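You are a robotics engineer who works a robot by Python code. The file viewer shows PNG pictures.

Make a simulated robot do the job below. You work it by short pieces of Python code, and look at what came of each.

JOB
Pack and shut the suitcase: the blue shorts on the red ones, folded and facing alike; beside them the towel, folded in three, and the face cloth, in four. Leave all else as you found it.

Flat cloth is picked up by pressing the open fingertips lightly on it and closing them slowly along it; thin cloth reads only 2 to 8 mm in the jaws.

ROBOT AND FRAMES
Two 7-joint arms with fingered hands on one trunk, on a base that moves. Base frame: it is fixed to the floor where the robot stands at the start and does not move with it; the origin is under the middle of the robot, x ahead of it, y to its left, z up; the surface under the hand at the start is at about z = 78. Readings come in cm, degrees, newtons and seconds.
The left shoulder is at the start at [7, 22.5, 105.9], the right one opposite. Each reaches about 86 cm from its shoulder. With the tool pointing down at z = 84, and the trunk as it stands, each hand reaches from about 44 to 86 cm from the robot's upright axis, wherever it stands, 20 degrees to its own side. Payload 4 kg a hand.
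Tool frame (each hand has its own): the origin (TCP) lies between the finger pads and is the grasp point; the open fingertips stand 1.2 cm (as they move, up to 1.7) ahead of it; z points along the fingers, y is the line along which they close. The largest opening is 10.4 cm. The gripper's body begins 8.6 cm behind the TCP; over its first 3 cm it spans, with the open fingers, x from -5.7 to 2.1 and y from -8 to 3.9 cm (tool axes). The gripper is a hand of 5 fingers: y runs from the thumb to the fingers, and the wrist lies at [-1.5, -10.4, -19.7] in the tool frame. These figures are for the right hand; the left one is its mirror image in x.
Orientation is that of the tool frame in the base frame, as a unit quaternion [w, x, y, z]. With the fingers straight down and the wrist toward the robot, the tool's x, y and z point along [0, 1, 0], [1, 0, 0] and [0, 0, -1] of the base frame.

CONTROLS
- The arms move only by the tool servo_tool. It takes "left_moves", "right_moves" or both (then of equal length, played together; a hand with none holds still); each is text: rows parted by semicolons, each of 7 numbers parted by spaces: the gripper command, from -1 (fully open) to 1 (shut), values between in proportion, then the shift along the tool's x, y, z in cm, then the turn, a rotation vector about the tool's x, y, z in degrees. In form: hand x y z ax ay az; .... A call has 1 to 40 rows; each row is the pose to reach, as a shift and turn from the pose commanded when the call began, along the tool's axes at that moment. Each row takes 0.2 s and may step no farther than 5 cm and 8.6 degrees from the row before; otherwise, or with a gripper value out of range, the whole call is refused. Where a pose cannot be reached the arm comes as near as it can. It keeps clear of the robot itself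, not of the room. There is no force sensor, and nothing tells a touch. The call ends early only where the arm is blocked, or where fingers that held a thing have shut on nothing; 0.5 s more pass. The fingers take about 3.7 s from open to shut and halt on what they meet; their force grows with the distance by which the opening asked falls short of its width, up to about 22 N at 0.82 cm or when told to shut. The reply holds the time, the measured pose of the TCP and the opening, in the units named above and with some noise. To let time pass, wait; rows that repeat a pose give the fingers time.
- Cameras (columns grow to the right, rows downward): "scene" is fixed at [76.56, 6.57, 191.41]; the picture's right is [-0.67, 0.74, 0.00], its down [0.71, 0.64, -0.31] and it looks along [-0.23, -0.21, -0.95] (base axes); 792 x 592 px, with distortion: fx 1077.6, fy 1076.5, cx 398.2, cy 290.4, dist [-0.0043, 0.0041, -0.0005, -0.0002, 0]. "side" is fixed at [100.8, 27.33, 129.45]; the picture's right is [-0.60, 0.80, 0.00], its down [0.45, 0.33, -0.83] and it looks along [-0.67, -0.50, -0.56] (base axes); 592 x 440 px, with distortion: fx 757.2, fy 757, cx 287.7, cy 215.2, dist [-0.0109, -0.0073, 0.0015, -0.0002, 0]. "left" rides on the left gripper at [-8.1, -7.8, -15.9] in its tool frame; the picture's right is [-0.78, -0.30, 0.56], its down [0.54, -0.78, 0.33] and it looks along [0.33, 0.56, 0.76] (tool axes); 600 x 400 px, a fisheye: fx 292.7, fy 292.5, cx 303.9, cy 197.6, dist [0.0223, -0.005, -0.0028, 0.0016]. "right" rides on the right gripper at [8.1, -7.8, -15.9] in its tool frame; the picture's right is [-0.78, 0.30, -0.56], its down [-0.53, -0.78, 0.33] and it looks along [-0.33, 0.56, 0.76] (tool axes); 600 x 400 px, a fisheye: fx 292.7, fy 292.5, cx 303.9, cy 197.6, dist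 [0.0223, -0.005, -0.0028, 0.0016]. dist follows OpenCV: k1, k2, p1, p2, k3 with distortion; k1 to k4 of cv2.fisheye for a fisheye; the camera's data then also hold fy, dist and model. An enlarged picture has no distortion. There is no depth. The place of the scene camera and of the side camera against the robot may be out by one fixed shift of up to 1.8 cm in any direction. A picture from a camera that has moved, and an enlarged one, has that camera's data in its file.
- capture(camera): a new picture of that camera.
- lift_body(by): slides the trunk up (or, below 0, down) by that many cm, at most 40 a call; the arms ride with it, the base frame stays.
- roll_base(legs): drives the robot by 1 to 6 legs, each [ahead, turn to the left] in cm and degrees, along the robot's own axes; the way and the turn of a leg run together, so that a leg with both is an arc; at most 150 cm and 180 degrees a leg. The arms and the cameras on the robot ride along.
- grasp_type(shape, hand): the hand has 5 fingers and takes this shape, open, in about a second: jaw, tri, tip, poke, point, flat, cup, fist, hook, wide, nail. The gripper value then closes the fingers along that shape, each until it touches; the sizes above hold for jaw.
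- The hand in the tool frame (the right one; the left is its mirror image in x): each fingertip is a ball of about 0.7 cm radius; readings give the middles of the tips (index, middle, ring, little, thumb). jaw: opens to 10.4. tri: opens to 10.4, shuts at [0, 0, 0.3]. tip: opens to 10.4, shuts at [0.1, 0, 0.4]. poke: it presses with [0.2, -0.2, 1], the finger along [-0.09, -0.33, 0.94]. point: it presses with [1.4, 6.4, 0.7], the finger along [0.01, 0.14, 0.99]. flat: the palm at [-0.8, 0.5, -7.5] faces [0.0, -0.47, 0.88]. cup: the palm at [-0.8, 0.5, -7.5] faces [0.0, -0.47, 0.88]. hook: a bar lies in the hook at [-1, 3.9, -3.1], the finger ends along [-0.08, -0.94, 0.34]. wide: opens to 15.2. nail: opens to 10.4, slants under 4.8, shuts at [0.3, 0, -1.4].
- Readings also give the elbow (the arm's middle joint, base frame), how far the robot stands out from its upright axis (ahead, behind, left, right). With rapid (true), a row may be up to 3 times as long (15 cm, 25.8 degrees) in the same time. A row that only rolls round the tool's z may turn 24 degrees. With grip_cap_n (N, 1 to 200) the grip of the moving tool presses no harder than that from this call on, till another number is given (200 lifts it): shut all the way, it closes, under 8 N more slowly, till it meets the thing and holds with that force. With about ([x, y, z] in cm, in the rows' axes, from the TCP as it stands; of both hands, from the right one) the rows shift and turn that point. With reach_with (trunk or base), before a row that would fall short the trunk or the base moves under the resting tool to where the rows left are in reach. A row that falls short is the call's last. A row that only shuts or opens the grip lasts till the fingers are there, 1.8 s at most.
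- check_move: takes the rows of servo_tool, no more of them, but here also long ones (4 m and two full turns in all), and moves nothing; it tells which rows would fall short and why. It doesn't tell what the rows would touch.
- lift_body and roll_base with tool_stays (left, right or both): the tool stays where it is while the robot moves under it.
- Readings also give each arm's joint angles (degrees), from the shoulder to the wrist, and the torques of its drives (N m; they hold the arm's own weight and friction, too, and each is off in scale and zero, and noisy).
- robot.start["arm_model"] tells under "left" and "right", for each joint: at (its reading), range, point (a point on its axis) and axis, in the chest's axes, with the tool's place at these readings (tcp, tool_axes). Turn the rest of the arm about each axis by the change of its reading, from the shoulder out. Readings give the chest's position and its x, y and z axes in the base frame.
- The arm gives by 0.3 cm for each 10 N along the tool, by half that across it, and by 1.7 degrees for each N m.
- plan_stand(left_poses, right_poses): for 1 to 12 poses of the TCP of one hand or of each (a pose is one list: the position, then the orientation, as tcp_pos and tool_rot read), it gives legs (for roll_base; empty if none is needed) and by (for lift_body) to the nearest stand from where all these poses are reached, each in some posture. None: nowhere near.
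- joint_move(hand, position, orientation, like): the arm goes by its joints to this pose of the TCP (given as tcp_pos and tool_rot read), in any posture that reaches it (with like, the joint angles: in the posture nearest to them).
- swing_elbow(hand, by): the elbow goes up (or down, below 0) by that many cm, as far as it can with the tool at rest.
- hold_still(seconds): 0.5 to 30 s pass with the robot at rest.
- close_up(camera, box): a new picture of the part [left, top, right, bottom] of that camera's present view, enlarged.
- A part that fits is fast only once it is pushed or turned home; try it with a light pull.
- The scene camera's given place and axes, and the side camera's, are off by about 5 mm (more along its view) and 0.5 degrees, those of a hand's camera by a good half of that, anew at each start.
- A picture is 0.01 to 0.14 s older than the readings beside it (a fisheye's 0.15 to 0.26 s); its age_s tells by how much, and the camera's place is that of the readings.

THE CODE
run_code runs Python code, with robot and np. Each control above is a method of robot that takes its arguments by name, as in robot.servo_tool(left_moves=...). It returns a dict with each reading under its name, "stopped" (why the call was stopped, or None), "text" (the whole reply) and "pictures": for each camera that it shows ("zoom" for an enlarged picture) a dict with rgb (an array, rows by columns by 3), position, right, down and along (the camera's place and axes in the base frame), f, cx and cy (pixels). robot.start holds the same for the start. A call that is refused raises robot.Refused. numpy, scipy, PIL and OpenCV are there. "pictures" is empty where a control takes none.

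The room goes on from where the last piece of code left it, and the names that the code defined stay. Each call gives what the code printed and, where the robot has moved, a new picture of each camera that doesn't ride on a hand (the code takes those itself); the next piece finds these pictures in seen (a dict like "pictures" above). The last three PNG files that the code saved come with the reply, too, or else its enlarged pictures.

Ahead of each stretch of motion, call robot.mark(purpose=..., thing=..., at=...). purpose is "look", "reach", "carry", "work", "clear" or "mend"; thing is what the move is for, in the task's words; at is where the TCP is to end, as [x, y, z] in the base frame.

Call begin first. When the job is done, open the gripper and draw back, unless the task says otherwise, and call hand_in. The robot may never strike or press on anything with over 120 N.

Request:
begin()

```text
The code runs in /workdir/runs/start0.
t: 0.0
left_tcp_pos: [58.08, 11.33, 97.55]
left_tool_rot: [0.0, 0.706, 0.708, 0.0]
left_gripper_width: 10.36
left_shape: jaw
left_fingertips: [[-0.56, 5.79, 0.31], [1.15, 5.88, 0.35], [2.87, 6.02, 0.0], [4.33, 5.71, -1.88], [-0.01, -5.94, 0.24]]
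left_joint angles: [85.6, 32.3, -63.8, 102.3, 56.7, -97.8, 59.7]
left_joint torques: [17.04, 2.71, 7.96, 0.02, -0.85, 0.36, 0.07]
left_elbow: [35.8, 38.6, 104.6]
right_tcp_pos: [41.23, -27.19, 97.52]
right_tool_rot: [-0.001, 0.708, 0.706, 0.0]
right_gripper_width: 10.36
right_shape: jaw
right_fingertips: [[0.57, 5.81, 0.28], [-1.13, 5.83, 0.33], [-2.71, 5.95, -0.07], [-4.24, 5.65, -1.82], [0.06, -5.84, 0.2]]
right_joint angles: [62.5, 68.6, -30.7, 137.3, 74.3, -101.7, 56.0]
right_joint torques: [10.4, 4.55, 4.08, -1.31, -0.84, 0.31, 0.19]
right_elbow: [19.3, -52.8, 101.4]
trunk travel left (down, up): [-55.4, 38.6]
robot x, y, heading: [0.29, -0.13, 0.1]
stands out: [66.0, 27.0, 46.0, 60.0]
chest position: [0.02, -0.01, 105.91]
chest axes: [[1.0, 0.0, -0.0002], [0.0, 1.0, 0.0001], [0.0002, -0.0001, 1.0]]
at 0 s; pictures: scene, side
```

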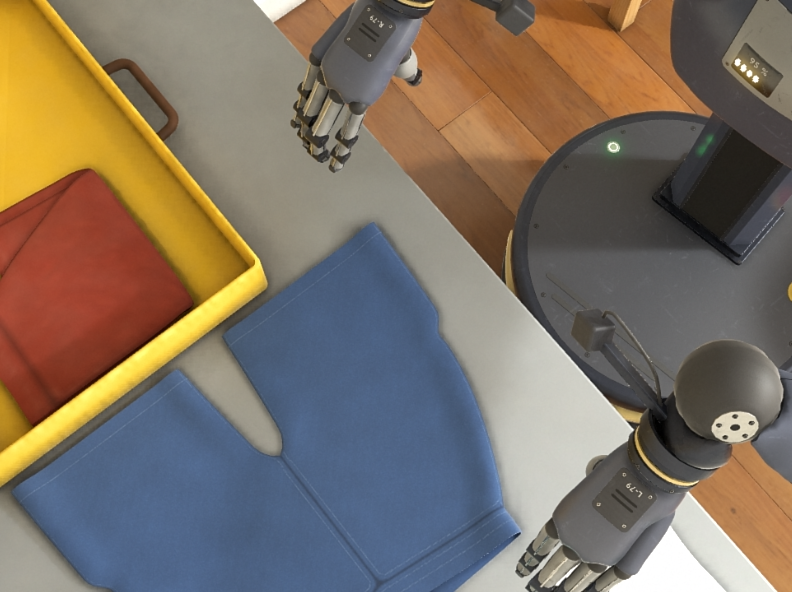

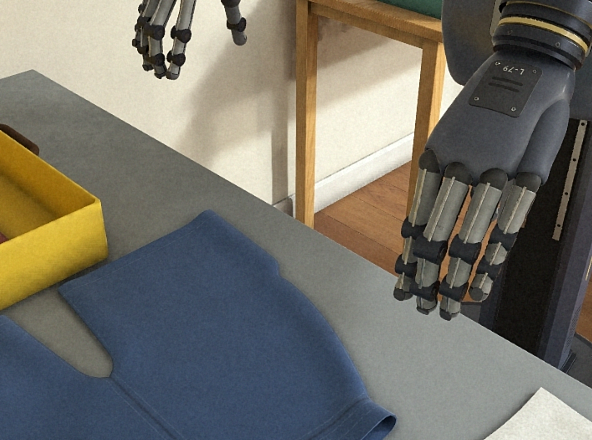

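```python
from PIL import Image
import cv2, json
print(robot.start.keys())
for k,v in robot.start['pictures'].items():
    print(k,{a:(b if a!='rgb' else b.shape) for a,b in v.items()})
print(json.dumps(robot.start['arm_model'],default=str))
L=robot.capture(camera='left'); R=robot.capture(camera='right')
for r in (L,R):
    for k,v in r['pictures'].items():
        print(k,{a:(b if a!='rgb' else b.shape) for a,b in v.items()})
        Image.fromarray(v['rgb']).resize((1200,800),Image.LANCZOS).save(k+'.png')
```

```text
dict_keys(['stopped', 'text', 't', 'left_tcp_pos', 'left_tool_rot', 'left_gripper_width', 'left_shape', 'left_fingertips', 'left_joint angles', 'left_joint torques', 'left_elbow', 'right_tcp_pos', 'right_tool_rot', 'right_gripper_width', 'right_shape', 'right_fingertips', 'right_joint angles', 'right_joint torques', 'right_elbow', 'trunk travel left (down, up)', 'robot x, y, heading', 'stands out', 'chest position', 'chest axes', 'pictures', 'arm_model'])
scene {'position': array([ 76.56,   6.57, 191.41]), 'right': array([-0.6692,  0.7431,  0.    ]), 'down': array([ 0.7061,  0.6359, -0.3116]), 'along': array([-0.2315, -0.2085, -0.9502]), 'f': 1077.6, 'cx': 398.2, 'cy': 290.4, 'fy': 1076.5, 'dist': array([-0.0043,  0.0041, -0.0005, -0.0002,  0.    ]), 'model': 'radial', 'age_s': 0.08, 'rgb': (592, 792, 3)}
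right {'position': array([ 33.49, -19.11, 113.48]), 'right': array([ 0.2957, -0.7793,  0.5525]), 'down': array([-0.7786, -0.5317, -0.3332]), 'along': array([ 0.5535, -0.3317, -0.7639]), 'f': 292.7, 'cx': 303.9, 'cy': 197.6, 'fy': 292.5, 'dist': array([ 0.0223, -0.005 , -0.0028,  0.0016]), 'model': 'fisheye', 'age_s': 0.249, 'rgb': (400, 600, 3)}
left {'position': array([ 50.25,   3.19, 113.54]), 'right': array([-0.296 , -0.7746, -0.559 ]), 'down': array([-0.7775,  0.5353, -0.33  ]), 'along': array([ 0.5548,  0.337 , -0.7607]), 'f': 292.7, 'cx': 303.9, 'cy': 197.6, 'fy': 292.5, 'dist': array([ 0.0223, -0.005 , -0.0028,  0.0016]), 'model': 'fisheye', 'age_s': 0.186, 'rgb': (400, 600, 3)}
side {'position': array([100.8 ,  27.33, 129.45]), 'right': array([-0.5978,  0.8016,  0.    ]), 'down': array([ 0.4454,  0.3321, -0.8315]), 'along': array([-0.6665, -0.4971, -0.5556]), 'f': 757.2, 'cx': 287.7, 'cy': 215.2, 'fy': 757.0, 'dist': array([-0.0109, -0.0073,  0.0015, -0.0002,  0.    ]), 'model': 'radial', 'age_s': 0.093, 'rgb': (440, 592, 3)}
{"left": {"at": [85.59, 32.26, -63.75, 102.33, 56.72, -97.77, 59.67], "range": [[-66.0, 170.0], [-23.0, 147.0], [-147.0, 147.0], [2.0, 144.0], [-164.0, 164.0], [-115.0, 115.0], [-172.0, 172.0]], "point": [[6.98, 15.51, 0.01], [6.98, 22.51, 0.01], [15.33, 27.79, -0.64], [35.83, 38.6, -1.33], [40.86, 30.84, 2.77], [47.59, 12.82, 11.39], [50.91, 12.82, 7.0]], "axis": [[0.0, -1.0, 0.0001], [0.0768, 0.0001, 0.997], [-0.8432, -0.5337, 0.065], [0.1665, -0.374, -0.9124], [-0.3193, 0.8549, -0.4088], [-0.6886, -0.5057, -0.5197], [-0.6019, -0.0011, 0.7986]], "slides": [false, false, false, false, false, false, false], "tcp": [58.04, 11.34, -8.34], "tool_axes": [[-0.0013, 1.0, 0.0004], [1.0, 0.0013, 0.0001], [0.0001, 0.0004, -1.0]]}, "right": {"at": [62.5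, 68.57, -30.67, 137.3, 74.29, -101.71, 56.01], "range": [[-66.0, 170.0], [-23.0, 147.0], [-147.0, 147.0], [2.0, 144.0], [-164.0, 164.0], [-115.0, 115.0], [-172.0, 172.0]], "point": [[6.98, -15.49, 0.01], [6.98, -22.49, 0.01], [10.19, -31.71, -1.66], [19.32, -52.84, -4.47], [24.1, -45.79, 0.99], [30.78, -28.7, 11.38], [34.08, -28.7, 6.98]], "axis": [[0.0, -1.0, 0.0001], [-0.4617, -0.0001, -0.8871], [0.3242, -0.9309, -0.1686], [-0.4747, -0.3142, 0.8221], [0.3167, 0.8105, 0.4927], [0.662, -0.5609, 0.4972], [0.6009, 0.0007, -0.7993]], "slides": [false, false, false, false, false, false, false], "tcp": [41.2, -27.18, -8.36], "tool_axes": [[0.0014, 1.0, 0.0019], [1.0, -0.0014, -0.0012], [-0.0012, 0.0019, -1.0]]}}
left {'position': array([ 50.25,   3.19, 113.54]), 'right': array([-0.296 , -0.7746, -0.559 ]), 'down': array([-0.7775,  0.5353, -0.33  ]), 'along': array([ 0.5548,  0.337 , -0.7607]), 'f': 292.7, 'cx': 303.9, 'cy': 197.6, 'fy': 292.5, 'dist': array([ 0.0223, -0.005 , -0.0028,  0.0016]), 'model': 'fisheye', 'age_s': 0.186, 'rgb': (400, 600, 3)}
right {'position': array([ 33.49, -19.11, 113.48]), 'right': array([ 0.2957, -0.7793,  0.5525]), 'down': array([-0.7786, -0.5317, -0.3332]), 'along': array([ 0.5535, -0.3317, -0.7639]), 'f': 292.7, 'cx': 303.9, 'cy': 197.6, 'fy': 292.5, 'dist': array([ 0.0223, -0.005 , -0.0028,  0.0016]), 'model': 'fisheye', 'age_s': 0.249, 'rgb': (400, 600, 3)}
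at 0 s; pictures: left.png, right.png
```

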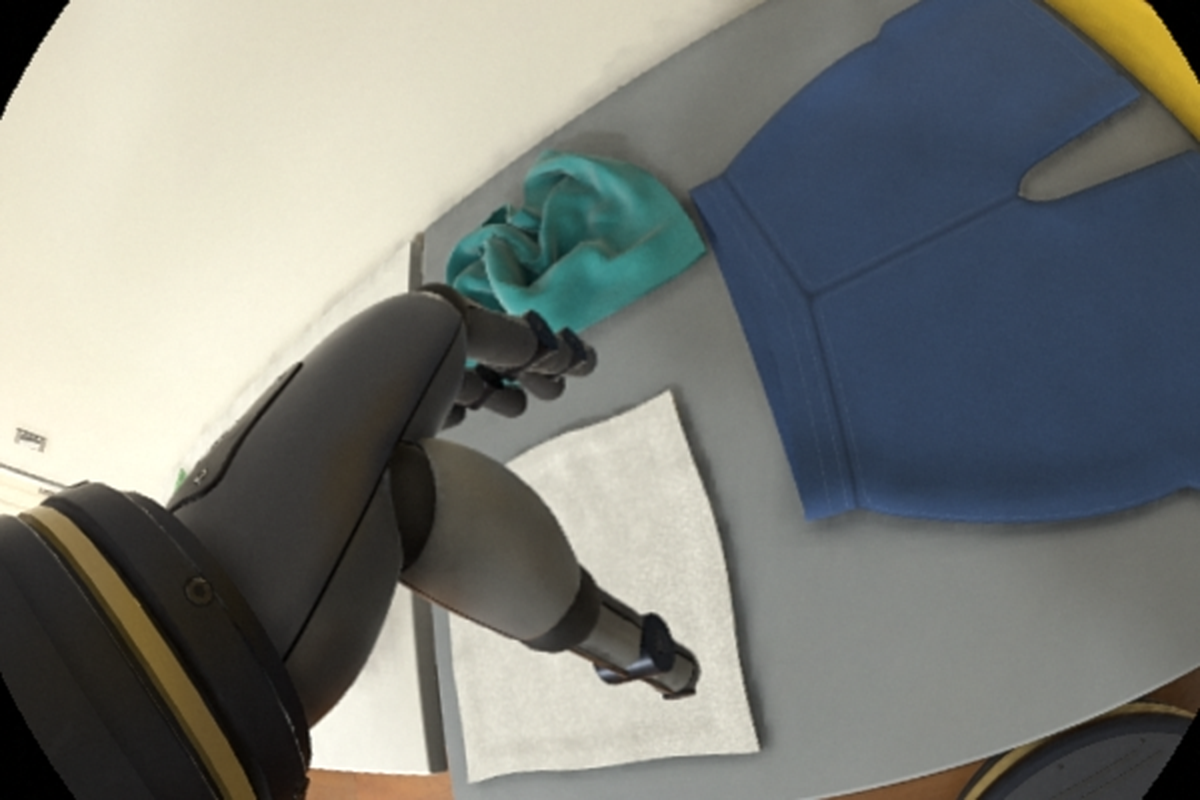

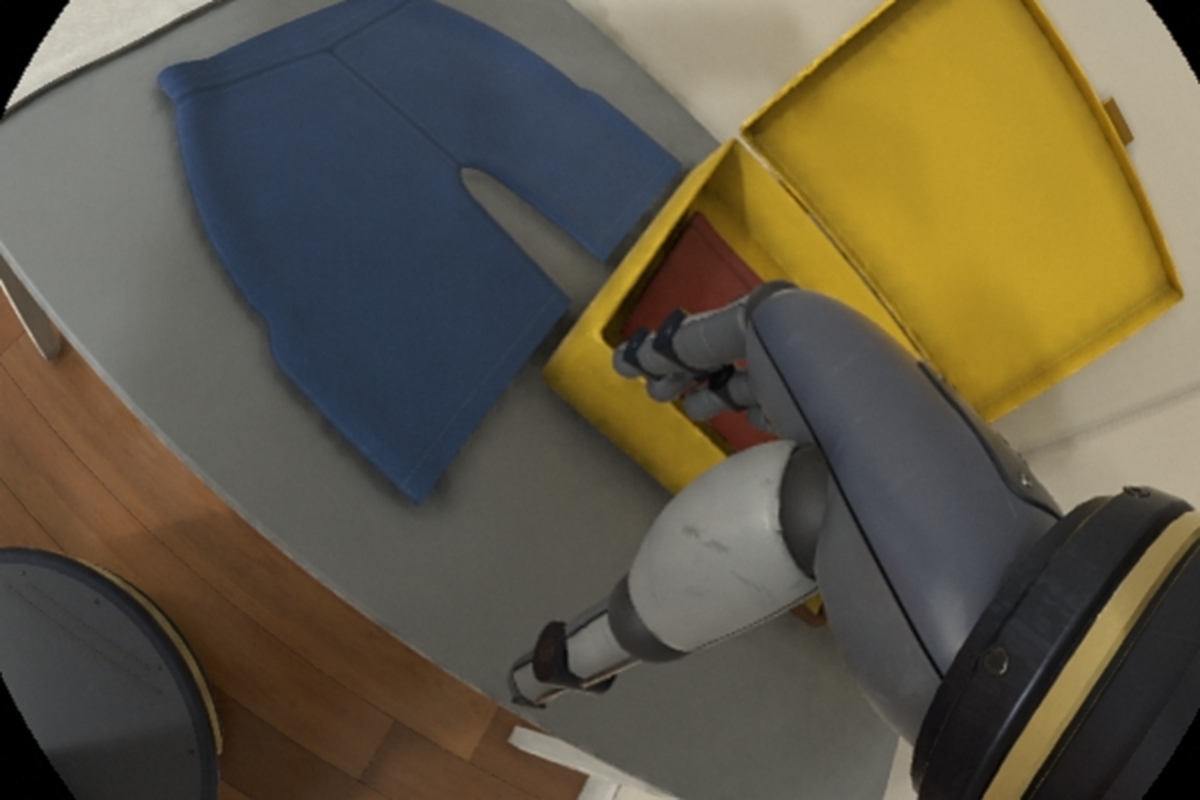

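```python
from scipy.spatial.transform import Rotation as Rot, Slerp
from PIL import ImageDraw
def proj(c,P):
    P=np.asarray(P,float); d=P-np.array(c['position'])
    x=d@np.array(c['right']); y=d@np.array(c['down']); z=d@np.array(c['along'])
    fy=c.get('fy',c['f']); k=c.get('dist',None)
    if c.get('model')=='fisheye':
        r=np.hypot(x,y)+1e-9; th=np.arctan2(r,z)
        td=th*(1+k[0]*th**2+k[1]*th**4+k[2]*th**6+k[3]*th**8)
        u=c['f']*td*x/r+c['cx']; v=fy*td*y/r+c['cy']
        u=np.where(th>1.35,-1e4,u)
    else:
        zz=np.where(z>1e-3,z,1e-3)
        a=x/zz;b=y/zz
        if k is not None and len(k)==5:
            r2=np.minimum(a*a+b*b,2); s=1+k[0]*r2+k[1]*r2*r2+k[4]*r2**3
            a,b=a*s+2*k[2]*a*b+k[3]*(r2+2*a*a), b*s+k[2]*(r2+2*b*b)+2*k[3]*a*b
        u=c['f']*a+c['cx']; v=fy*b+c['cy']
    return np.stack([u,v],-1)
def ray(c,u,v):
    fy=c.get('fy',c['f']); k=c.get('dist',None)
    a=(u-c['cx'])/c['f']; b=(v-c['cy'])/fy
    if c.get('model')=='fisheye':
        td=np.hypot(a,b)+1e-12; th=td
        for _ in range(20): th=td/(1+k[0]*th**2+k[1]*th**4+k[2]*th**6+k[3]*th**8)
        d=np.array([np.sin(th)*a/td,np.sin(th)*b/td,np.cos(th)])
    else:
        if k is not None and len(k)==5:
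            p=cv2.undistortPoints(np.array([[[a,b]]],float),np.eye(3),np.array(k,float))[0,0]; a,b=p
        d=np.array([a,b,1.0])
    w=d[0]*np.array(c['right'])+d[1]*np.array(c['down'])+d[2]*np.array(c['along'])
    return w/np.linalg.norm(w)
def onz(c,u,v,z=78):
    w=ray(c,u,v); p=np.array(c['position']); return p+w*(z-p[2])/w[2]
def tri(*obs):
    A=np.zeros((3,3));b=np.zeros(3)
    for c,u,v in obs:
        w=ray(c,u,v);M=np.eye(3)-np.outer(w,w);A+=M;b+=M@np.array(c['position'])
    p=np.linalg.solve(A,b)
    e=[np.linalg.norm(np.cross(ray(c,u,v),p-np.array(c['position']))) for c,u,v in obs]
    return p.round(2),np.round(e,2)
def ortho(c,z=78,xr=(20,110),yr=(-80,70),s=8,grid=10,name=None):
    # picture: up = +x, left = +y
    xs=xr[1]-np.arange(int((xr[1]-xr[0])*s))/s; ys=yr[1]-np.arange(int((yr[1]-yr[0])*s))/s
    X,Y=np.meshgrid(xs,ys,indexing='ij'); uv=proj(c,np.stack([X,Y,np.full_like(X,z)],-1)).astype(np.float32)
    im=cv2.remap(c['rgb'],uv[...,0],uv[...,1],cv2.INTER_CUBIC)
    if grid:
        o=im.copy()
        for x in range(int(np.ceil(xr[0]/grid)*grid),int(xr[1])+1,grid):
            r=int(round((xr[1]-x)*s)); cv2.line(o,(0,r),(im.shape[1],r),(255,255,255),1)
        for y in range(int(np.ceil(yr[0]/grid)*grid),int(yr[1])+1,grid):
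            r=int(round((yr[1]-y)*s)); cv2.line(o,(r,0),(r,im.shape[0]),(255,255,255),1)
        im=cv2.addWeighted(im,0.75,o,0.25,0)
        for x in range(int(np.ceil(xr[0]/grid)*grid),int(xr[1])+1,grid):
            r=int(round((xr[1]-x)*s)); cv2.putText(im,str(x),(2,r-2),0,0.45,(255,0,255),1)
        for y in range(int(np.ceil(yr[0]/grid)*grid),int(yr[1])+1,grid):
            r=int(round((yr[1]-y)*s)); cv2.putText(im,str(y),(r+2,14),0,0.45,(255,0,255),1)
    if name: Image.fromarray(im).save(name)
    return im
P0=dict(robot.start['pictures'])
P0['left']=L['pictures']['left'];P0['right']=R['pictures']['right']
ortho(P0['scene'],name='a.png');ortho(P0['left'],name='b.png');ortho(P0['right'],name='c.png')
```

```text
at 0 s; pictures: a.png, b.png, c.png
```

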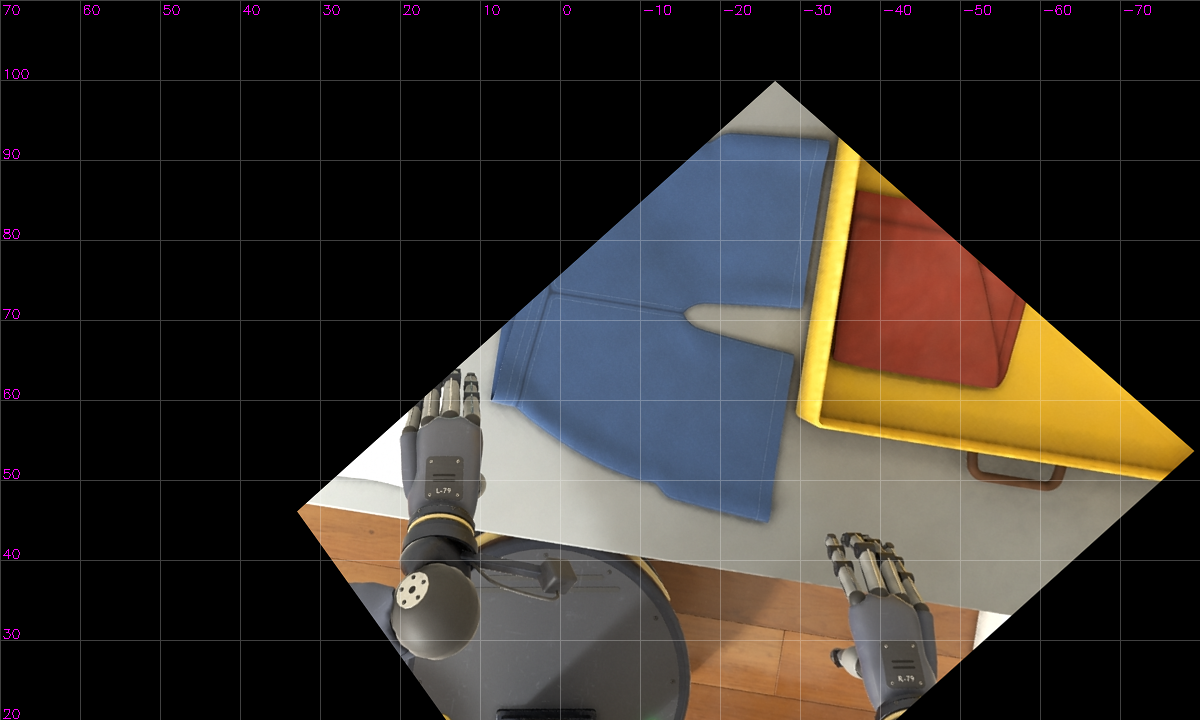

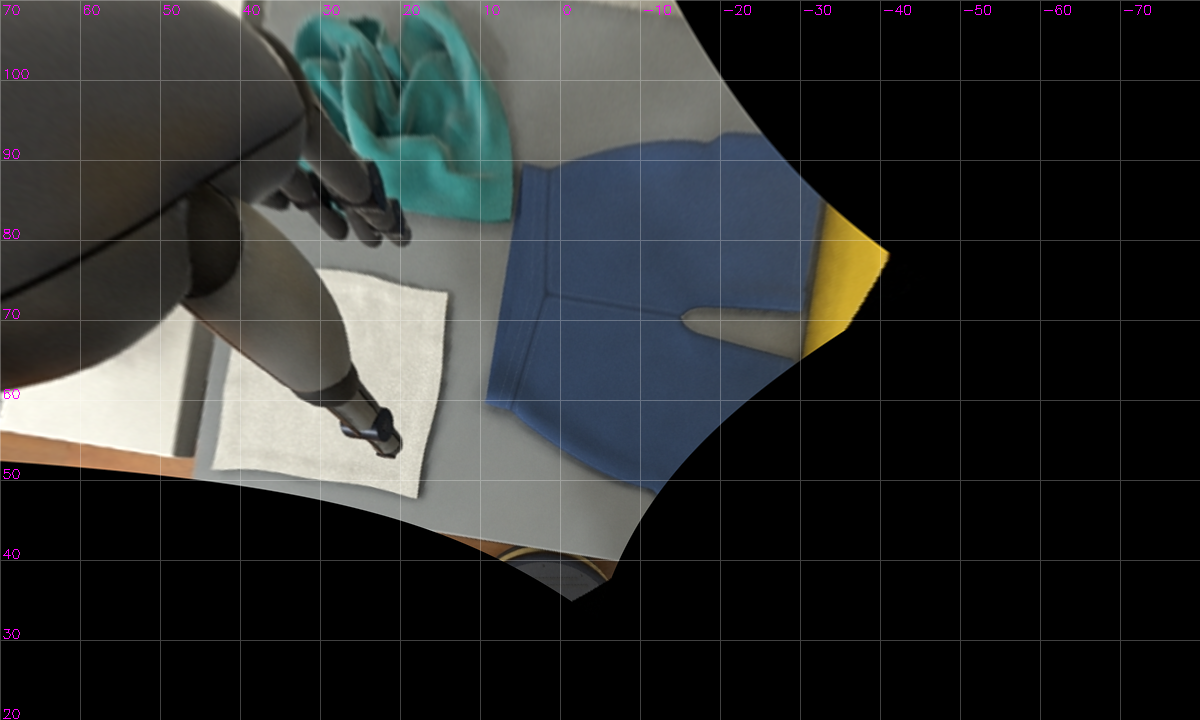

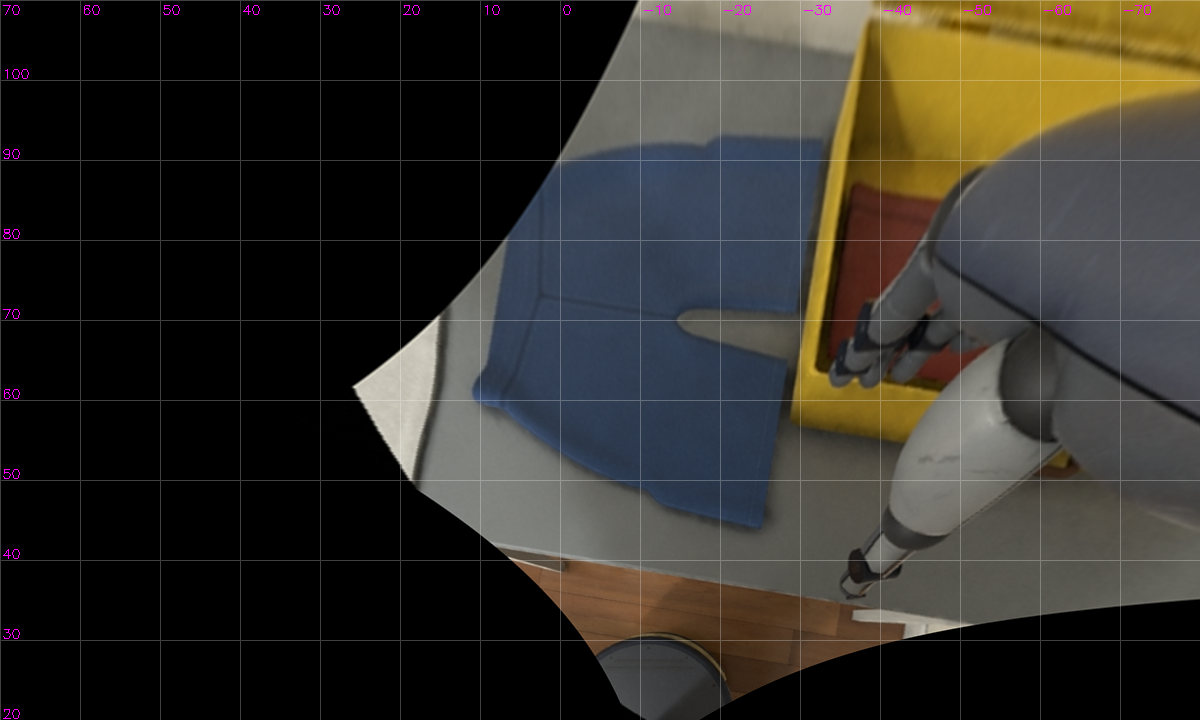

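```python
def cu(cam,box,name=None):
    r=robot.close_up(camera=cam,box=box); p=r['pictures']['zoom']
    if name: Image.fromarray(p['rgb']).save(name)
    return p
z1=cu('scene',[0,130,290,450],'a.png'); print({k:v for k,v in z1.items() if k!='rgb'},z1['rgb'].shape)
z2=cu('right',[270,60,450,240],'b.png')
z3=cu('left',[200,50,380,210],'c.png')
```

```text
{'position': array([ 76.56,   6.57, 191.41]), 'right': array([-0.6692,  0.7431,  0.    ]), 'down': array([ 0.7061,  0.6359, -0.3116]), 'along': array([-0.2315, -0.2085, -0.9502]), 'f': 1975.8, 'cx': 749.1, 'cy': 294.3, 'age_s': 0.08} (588, 792, 3)
at 0 s; pictures: a.png, b.png, c.png
```

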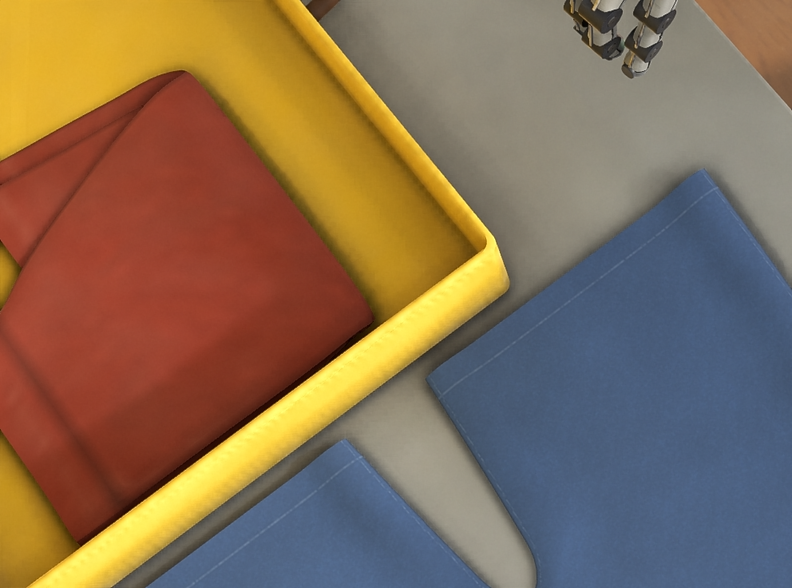

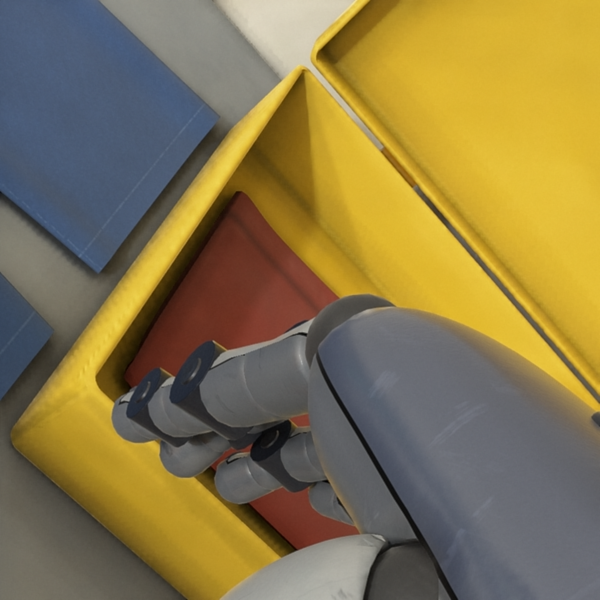

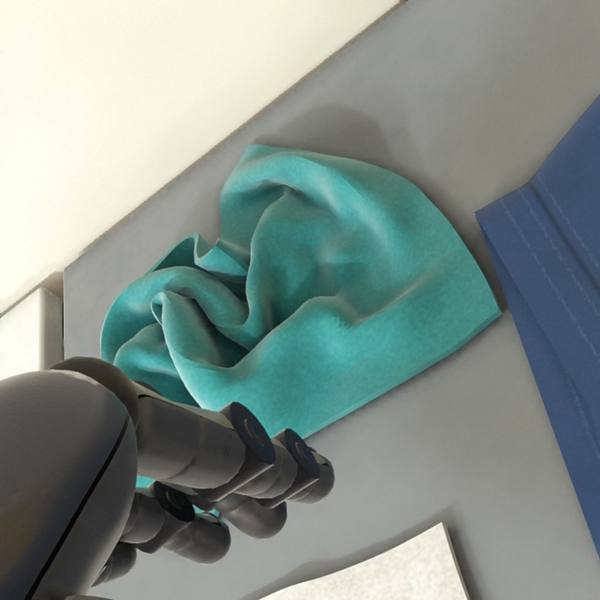

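```python
z1=cu('scene',[0,150,130,300],'a.png')
z2=cu('side',[300,340,440,440],'b.png')
z3=cu('scene',[380,470,540,592],'c.png')
```

```text
at 0 s; pictures: a.png, b.png, c.png
```

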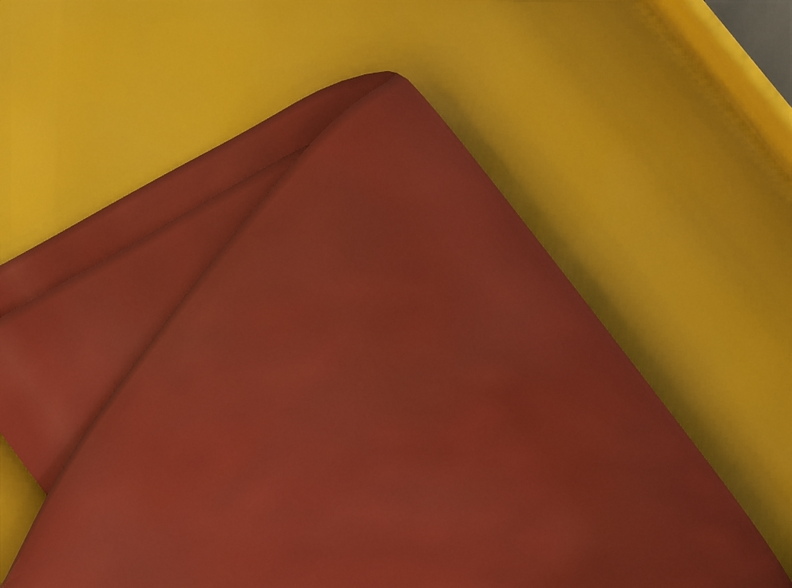

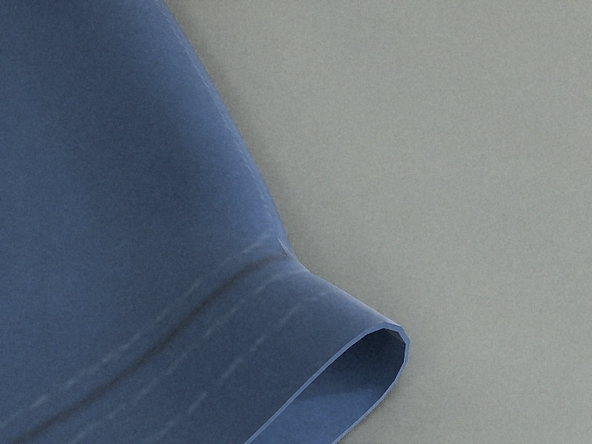

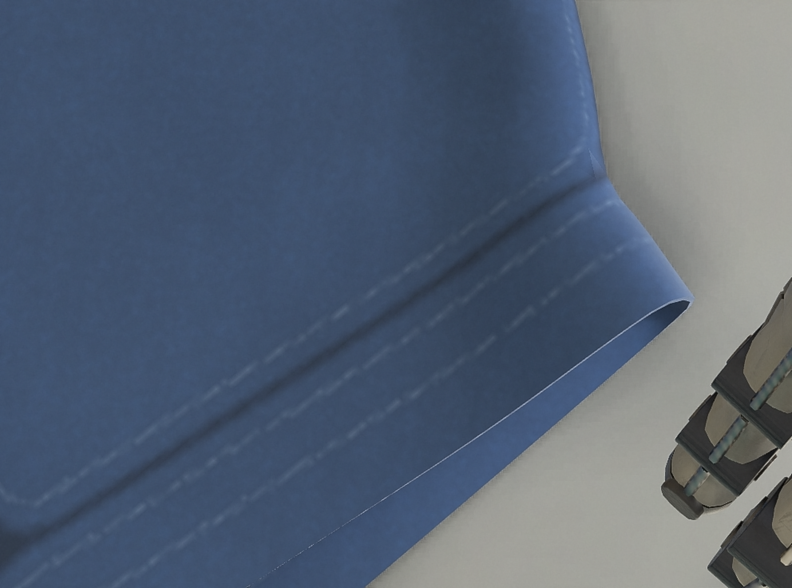

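```python
import time
S,SD,Lc,Rc=P0['scene'],P0['side'],P0['left'],P0['right']
print('crotch LR',tri((Lc,1019/2,195/2),(Rc,461/2,171/2)))
print('crotch S,side',tri((S,280,456),(SD,110,376)))
print('seamT LR',tri((Lc,812/2,296/2),(Rc,331/2,50/2)))
print('seamT S',onz(S,378,588,78.5))
print('farleg inner hem',tri((Lc,1141/2,97/2),(Rc,604/2,262/2)), onz(S,181,369,78.3))
print('near outer hem',tri((S,374,222),(Rc,419/2,504/2)),tri((S,374,222),(SD,208,210)))
print('case corner top',tri((S,254,263),(SD,97,199)),tri((S,254,263),(Rc,603/2,330/2)))
print('case corner bot',tri((S,267,287),(SD,107,260)),onz(Rc,543/2,374/2))
print('red near-left',tri((S,192,306),(z2 if False else Rc,620/2,338/2)))
print('red far-left',tri((S,33,424),(Rc,697/2,212/2)))
for n,(u,v) in dict(tc=(31,70),e2=(592,387)).items(): print(n,onz(SD,u,v))
print(onz(S,254,0),onz(S,670,470),onz(Lc,425/2,232/2),onz(Lc,765/2,0),onz(Rc,720/2,142/2),onz(Rc,570/2,0),onz(Rc,897/2,740/2))
ortho(S,z=80,xr=(50,95),yr=(-70,-25),s=18,grid=5,name='a.png');
```

```text
crotch LR (array([ 70.04, -14.84,  78.08]), array([0.26, 0.26]))
crotch S,side (array([ 71.  , -15.1 ,  78.91]), array([0.01, 0.01]))
seamT LR (array([72.52,  1.65, 78.82]), array([0.12, 0.12]))
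seamT S [73.9870985   1.50354906 78.5       ]
farleg inner hem (array([ 70.57, -29.43,  78.52]), array([0.02, 0.02])) [ 71.3265926  -29.68308564  78.3       ]
near outer hem (array([ 44.41, -25.66,  77.14]), array([0.38, 0.38])) (array([ 45.29, -25.65,  79.32]), array([0.31, 0.31]))
case corner top (array([ 58.62, -29.54,  86.21]), array([0.11, 0.11])) (array([ 58.5 , -29.78,  84.9 ]), array([0.27, 0.27]))
case corner bot (array([ 58.45, -29.44,  78.05]), array([0.1, 0.1])) [ 57.4416391  -28.95831181  78.        ]
red near-left (array([ 65.44, -34.09,  77.37]), array([0.12, 0.12]))
red far-left (array([ 86.05, -36.7 ,  78.59]), array([0.23, 0.23]))
tc [ 29.37544333 -81.06620999  78.        ]
e2 [45.08717554 20.50137995 78.        ]
[ 33.03533623 -56.20659665  78.        ] [44.59320802 16.21650842 78.        ] [115.77403401  35.49521384  78.        ] [107.94835585 -15.29581897  78.        ] [103.56696554 -36.66439416  78.        ] [108.73465454  -9.34831769  78.        ] [ 42.30665863 -82.53496492  78.        ]
at 0 s; pictures: a.png
```

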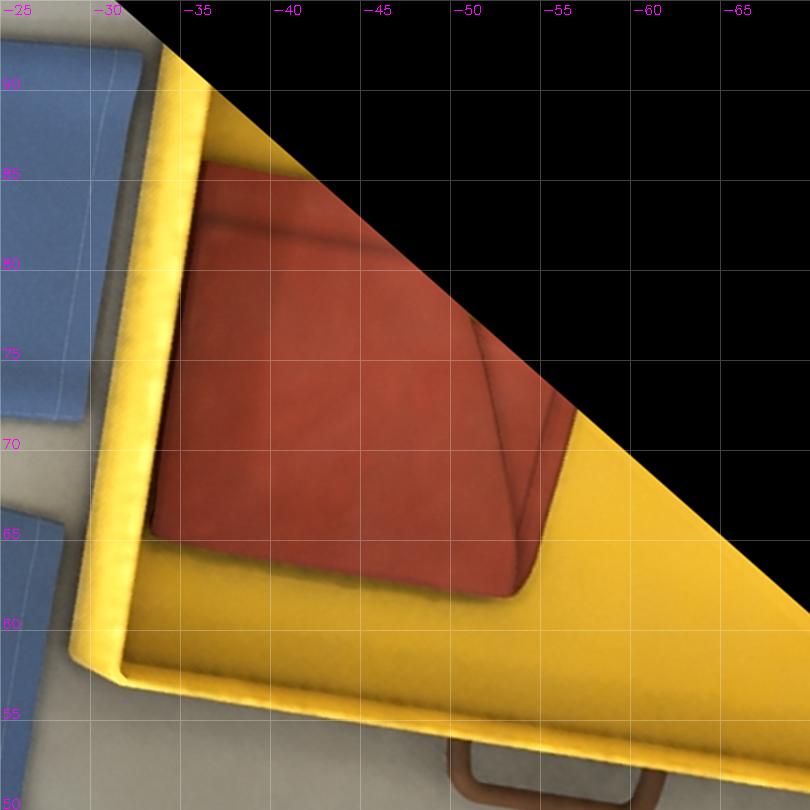

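```python
from scipy.optimize import least_squares
AM=robot.start['arm_model']
def fk(h,q,all=False):
    m=AM[h];R=np.eye(3);t=np.zeros(3);pts=[]
    for i in range(7):
        a=np.array(m['axis'][i]);a=a/np.linalg.norm(a);p=np.array(m['point'][i])
        pts.append(R@p+t)
        an=np.radians(q[i]-m['at'][i]);K=np.array([[0,-a[2],a[1]],[a[2],0,-a[0]],[-a[1],a[0],0]])
        Ri=np.eye(3)+np.sin(an)*K+(1-np.cos(an))*K@K
        t=R@(p-Ri@p)+t;R=R@Ri
    P=R@np.array(m['tcp'])+t;Rt=R@np.array(m['tool_axes']).T
    return (P,Rt,np.array(pts)) if all else (P,Rt)
def ik(h,P,Rt,q0=None,marg=3):
    m=AM[h];rg=np.array(m['range']);q0=np.array(m['at'] if q0 is None else q0,float)
    lo,hi=rg[:,0]+marg,rg[:,1]-marg;q0=np.clip(q0,lo+.01,hi-.01)
    def f(q):
        p,r=fk(h,q);return np.r_[p-P,Rot.from_matrix(r@Rt.T).as_rotvec()*20,(q-q0)*0.002]
    s=least_squares(f,q0,bounds=(lo,hi),max_nfev=60);return s.x,np.linalg.norm(s.fun[:6])
R0=np.array([[0,1,0],[1,0,0],[0,0,-1.]]).T
def Rz(a): return Rot.from_euler('z',a,degrees=True).as_matrix()
def Ry(a): return Rot.from_euler('y',a,degrees=True).as_matrix()
def Rx(a): return Rot.from_euler('x',a,degrees=True).as_matrix()
def ori(yaw,pitch=0,roll=0):
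    # yaw of closing line (thumb->fingers) ; pitch>0: fingers point forward (along closing line)
    return Rz(yaw)@Ry(-pitch)@Rx(roll)@R0
t0=time.time()
for dz in (-27,-37,-45):
  for pitch in (0,25):
    print('dz',dz,'pitch',pitch)
    for y in (0,-20,-40):
        q=None;s=''
        for x in range(20,100,5):
            q,e=ik('right',np.array([x,y,dz]),ori(0,pitch),q); s+=(' %d'%x if e<0.3 else ' ..')
        print('  y',y,s)
print(time.time()-t0)
print(onz(Rc,733/2,140/2,86), ray(Rc,1182/2,295/2))
```

```text
dz -27 pitch 0
  y 0  .. .. 30 35 40 45 50 55 60 65 70 75 .. .. .. ..
  y -20  .. .. .. .. .. 45 50 55 60 65 70 75 80 .. .. ..
  y -40  .. .. .. 35 40 45 50 55 60 65 70 75 .. .. .. ..
dz -27 pitch 25
  y 0  .. .. .. 35 40 45 50 55 60 65 70 75 80 .. .. ..
  y -20  .. .. .. .. .. .. .. .. .. .. .. .. .. .. .. ..
  y -40  .. .. .. 35 40 45 50 55 60 65 .. .. .. .. .. ..
dz -37 pitch 0
  y 0  20 25 30 35 40 45 50 55 60 65 70 75 .. .. .. ..
  y -20  .. .. .. .. 40 45 50 55 60 65 70 75 .. .. .. ..
  y -40  20 25 30 35 40 45 50 55 60 65 70 75 .. .. .. ..
dz -37 pitch 25
  y 0  20 25 30 35 40 45 50 55 60 65 70 75 80 .. .. ..
  y -20  .. .. .. 35 40 45 50 55 60 65 70 75 80 .. .. ..
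  y -40  20 25 30 35 40 45 50 55 60 65 70 75 80 .. .. ..
dz -45 pitch 0
  y 0  20 25 30 35 40 45 50 55 60 65 70 .. .. .. .. ..
  y -20  20 25 30 35 40 45 50 55 60 65 70 75 .. .. .. ..
  y -40  20 25 30 35 40 45 50 55 60 65 70 .. .. .. .. ..
dz -45 pitch 25
  y 0  20 25 30 35 40 45 50 55 60 65 70 75 .. .. .. ..
  y -20  20 25 30 35 40 45 50 55 60 65 70 75 80 .. .. ..
  y -40  20 25 30 35 40 45 50 55 60 65 70 75 .. .. .. ..
9.02433729171753
[ 90.20736906 -34.08842512  86.        ] [ 0.66136211 -0.7463662   0.07441546]
at 0 s; pictures: none, as the robot has not moved
```

```python
TH=-8.7
RT=Rz(TH)
def W(u,v,z): return RT@np.array([u,v,z],float)
def T(p): return RT.T@np.asarray(p,float)
def q2R(q): return Rot.from_quat([q[1],q[2],q[3],q[0]]).as_matrix()
def R2q(R):
    q=Rot.from_matrix(R).as_quat();return [float(q[3]),float(q[0]),float(q[1]),float(q[2])]
def O(yaw,pitch=0,roll=0): return RT@ori(yaw,pitch,roll)
def ypr(R):
    e=Rot.from_matrix(RT.T@R@R0.T).as_euler('ZYX',degrees=True);return np.round([e[0],-e[1],e[2]],1)
last=robot.start
CMD={}
GR={'left':-1.0,'right':-1.0}
def sync(r,hands=('left','right')):
    global last; last=r
    for h in hands: CMD[h]=(np.array(r[h+'_tcp_pos'],float),q2R(r[h+'_tool_rot']))
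sync(last)
def st(r=None):
    r=r or last
    b=r['robot x, y, heading']
    print('t',r['t'],'stopped',r['stopped'],'| base',T([b[0],b[1],0])[:2].round(1),'hd',round(b[2]-TH,1),'chest z',r['chest position'][2])
    for h in ('left','right'):
        p=np.array(r[h+'_tcp_pos'])
        print(' ',h,T(p).round(2),ypr(q2R(r[h+'_tool_rot'])),'w',r[h+'_gripper_width'],'err',(T(p)-T(CMD[h][0])).round(2),'q',r[h+'_joint angles'],'elb',T(r[h+'_elbow']).round(0))
def cap(c): return robot.capture(camera=c)['pictures'][c]
def orthoT(c,z=78,ur=(40,110),vr=(-80,60),s=8,grid=10,name=None):
    c2=dict(c)
    for k in ('position','right','down','along'): c2[k]=RT.T@np.array(c[k])
    return ortho(c2,z,ur,vr,s,grid,name)
def onT(c,u,v,z=78): return T(onz(c,u,v,z)).round(2)
def sv(c,name,k=2): Image.fromarray(c['rgb']).resize((int(c['rgb'].shape[1]*k),int(c['rgb'].shape[0]*k)),Image.LANCZOS).save(name)
robot.mark(purpose='reach',thing='blue shorts',at=W(86,13,80).round(1).tolist())
r=robot.lift_body(by=9); sync(r)
r=robot.roll_base(legs=[[17,-8.8]]); sync(r); st(); print(r['text'])
L1=cap('left');R1=cap('right');sv(L1,'a.png');sv(R1,'b.png')
```

```text
t 3.8 stopped None | base [16.7  1.1] hd -0.4 chest z 114.9
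  left [ 74.8   12.24 106.6 ] [-0.3 -0.   0. ] w 10.36 err [0. 0. 0.] q [85.6, 32.3, -63.7, 102.4, 56.7, -97.9, 59.7] elb [ 53.  40. 114.]
  right [ 57.77 -26.17 106.59] [-0.4 -0.1  0.1] w 10.36 err [0. 0. 0.] q [62.6, 68.5, -30.7, 137.2, 74.3, -101.8, 56.0] elb [ 36. -52. 110.]
t: 3.8
left_tcp_pos: [75.79, 0.79, 106.6]
left_tool_rot: [0.0, 0.76, 0.649, 0.0]
left_gripper_width: 10.36
left_shape: jaw
left_fingertips: [[-0.56, 5.79, 0.31], [1.15, 5.88, 0.35], [2.87, 6.02, 0.0], [4.33, 5.71, -1.88], [-0.01, -5.94, 0.24]]
left_joint angles: [85.6, 32.3, -63.7, 102.4, 56.7, -97.9, 59.7]
left_joint torques: [17.03, 2.52, 8.01, 0.03, -0.89, 0.37, 0.06]
left_elbow: [58.2, 31.2, 113.6]
right_tcp_pos: [53.15, -34.61, 106.59]
right_tool_rot: [-0.001, 0.761, 0.649, 0.0]
right_gripper_width: 10.36
right_shape: jaw
right_fingertips: [[0.57, 5.81, 0.28], [-1.13, 5.83, 0.33], [-2.71, 5.95, -0.07], [-4.24, 5.65, -1.82], [0.06, -5.84, 0.2]]
right_joint angles: [62.6, 68.5, -30.7, 137.2, 74.3, -101.8, 56.0]
right_joint torques: [10.21, 4.62, 4.23, -1.14, -0.87, 0.35, 0.19]
right_elbow: [27.6, -56.5, 110.4]
trunk travel left (down, up): [-64.4, 29.6]
robot x, y, heading: [16.66, -1.46, -9.1]
stands out: [66.0, 27.0, 46.0, 60.0]
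chest position: [16.7, -1.29, 114.9]
chest axes: [[0.9876, -0.1571, 0.0007], [0.1571, 0.9876, -0.0001], [-0.0007, 0.0002, 1.0]]
at 4 s; pictures: scene, side, a.png, b.png
```

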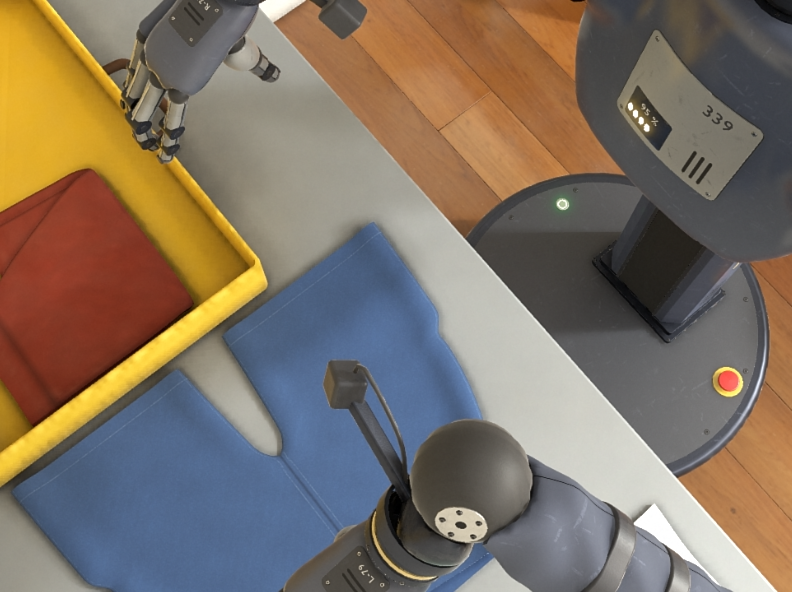

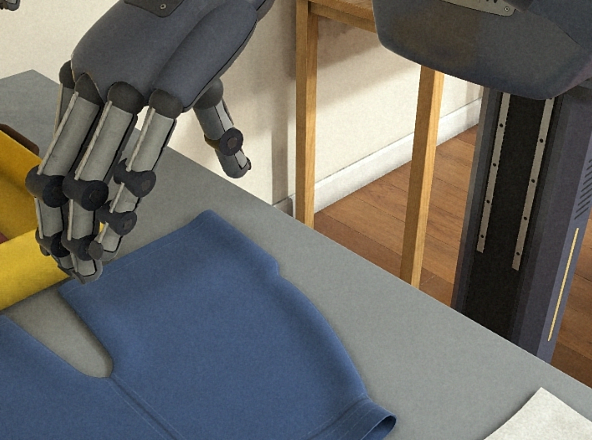

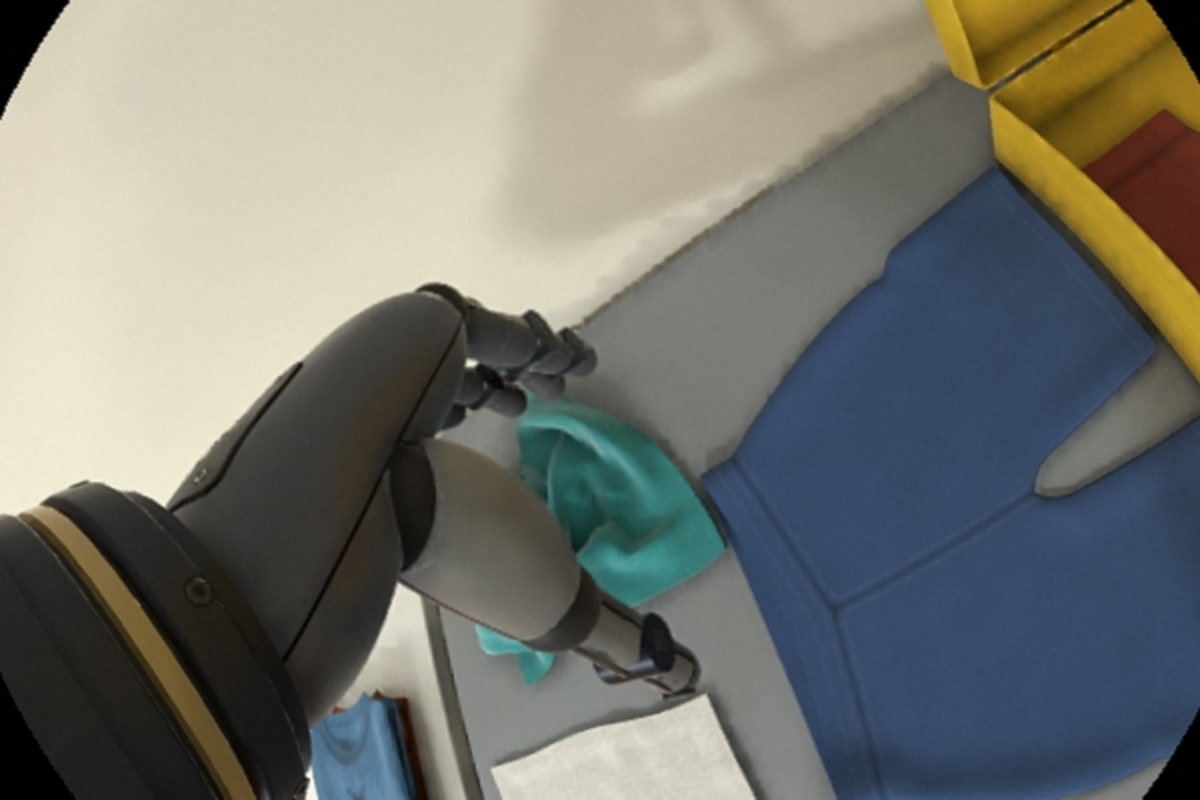

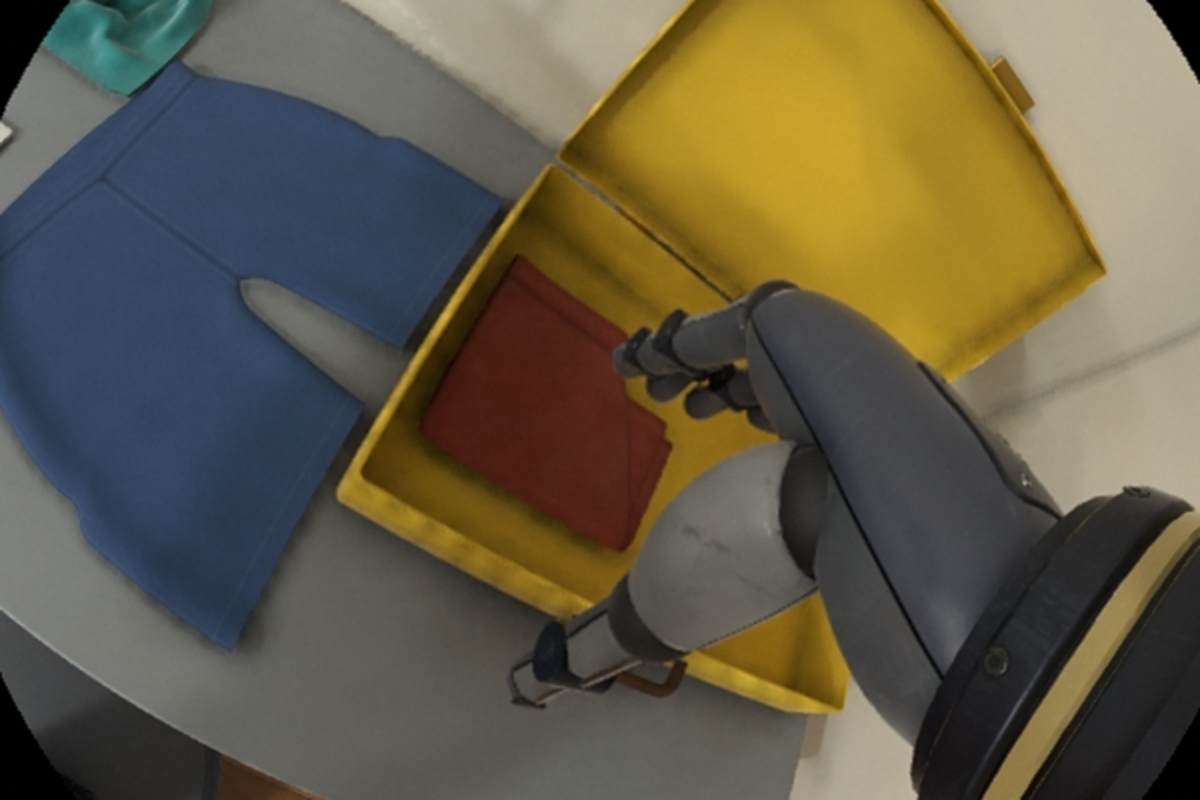

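```python
zR=cu('right',[190,110,350,290])
orthoT(zR,z=80,ur=(58,100),vr=(-55,-15),s=18,grid=5,name='a.png')
def triT(*o):
    p,e=tri(*o);return T(p).round(2),e
print('hinge L body',triT((Rc,733/2,140/2),(R1,551/2,166/2),(L1,992/2,96/2)))
print('lid L bottom',triT((Rc,742/2,128/2),(R1,558/2,155/2),(L1,985/2,89/2)))
print('lid top right',triT((Rc,1183/2,295/2),(R1,1106/2,271/2)))
print('lid tab',triT((Rc,1113/2,97/2),(R1,1003/2,57/2)),triT((Rc,1134/2,138/2),(R1,1034/2,103/2)))
print('case near right top',onT(R1,843/2,708/2,86),onT(R1,828/2,713/2,78),'near left',onT(R1,339/2,492/2,78),onT(R1,362/2,472/2,86))
print('crotch',triT((Lc,1019/2,195/2),(Rc,461/2,171/2),(L1,1034/2,492/2),(R1,239/2,281/2)))
print('red corners',triT((R1,519/2,255/2),(Rc,697/2,212/2),(S,33,424)),triT((R1,421/2,428/2),(S,192,306)),triT((R1,622/2,551/2),(S,90,168)))
print('facecloth corner',triT((Lc,670/2,390/2),(L1,707/2,693/2)))
print('towel corner',triT((Lc,705/2,252/2),(L1,727/2,548/2),(R1,127/2,95/2)))
print('waist far',triT((Lc,690/2,191/2),(L1,701/2,476/2),(R1,177/2,61/2)))
print('hem far',triT((Rc,684/2,166/2),(L1,998/2,167/2),(R1,503/2,201/2)))
orthoT(L1,z=78.5,ur=(55,115),vr=(-30,60),s=12,grid=5,name='b.png')
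orthoT(R1,z=78.5,ur=(40,110),vr=(-80,30),s=10,grid=5,name='c.png');
```

```text
hinge L body (array([ 96.38, -20.31,  85.27]), array([0.22, 0.24, 0.43]))
lid L bottom (array([ 96.55, -19.95,  86.72]), array([0.05, 0.09, 0.05]))
lid top right (array([105.84, -72.15, 120.5 ]), array([0.15, 0.15]))
lid tab (array([107.65, -43.73, 122.62]), array([0.03, 0.03])) (array([107.53, -49.46, 122.61]), array([0.05, 0.05]))
case near right top [ 60.31 -70.92  86.  ] [ 61.3  -79.46  78.  ] near left [ 60.9  -19.74  78.  ] [ 60.84 -20.11  86.  ]
crotch (array([71.18, -3.93, 78.39]), array([0.33, 0.28, 0.19, 0.39]))
red corners (array([ 90.49, -23.14,  78.49]), array([0.36, 0.13, 0.4 ])) (array([ 69.62, -23.55,  77.15]), array([0.48, 0.48])) (array([ 69.11, -45.55,  76.24]), array([0.06, 0.06]))
facecloth corner (array([69.68, 24.53, 79.1 ]), array([0., 0.]))
towel corner (array([79.45, 18.53, 79.11]), array([0.06, 0.26, 0.3 ]))
waist far (array([85.65, 17.75, 79.8 ]), array([0.11, 0.31, 0.39]))
hem far (array([ 94.39, -18.6 ,  79.4 ]), array([0.11, 0.3 , 0.26]))
at 4 s; pictures: a.png, b.png, c.png
```

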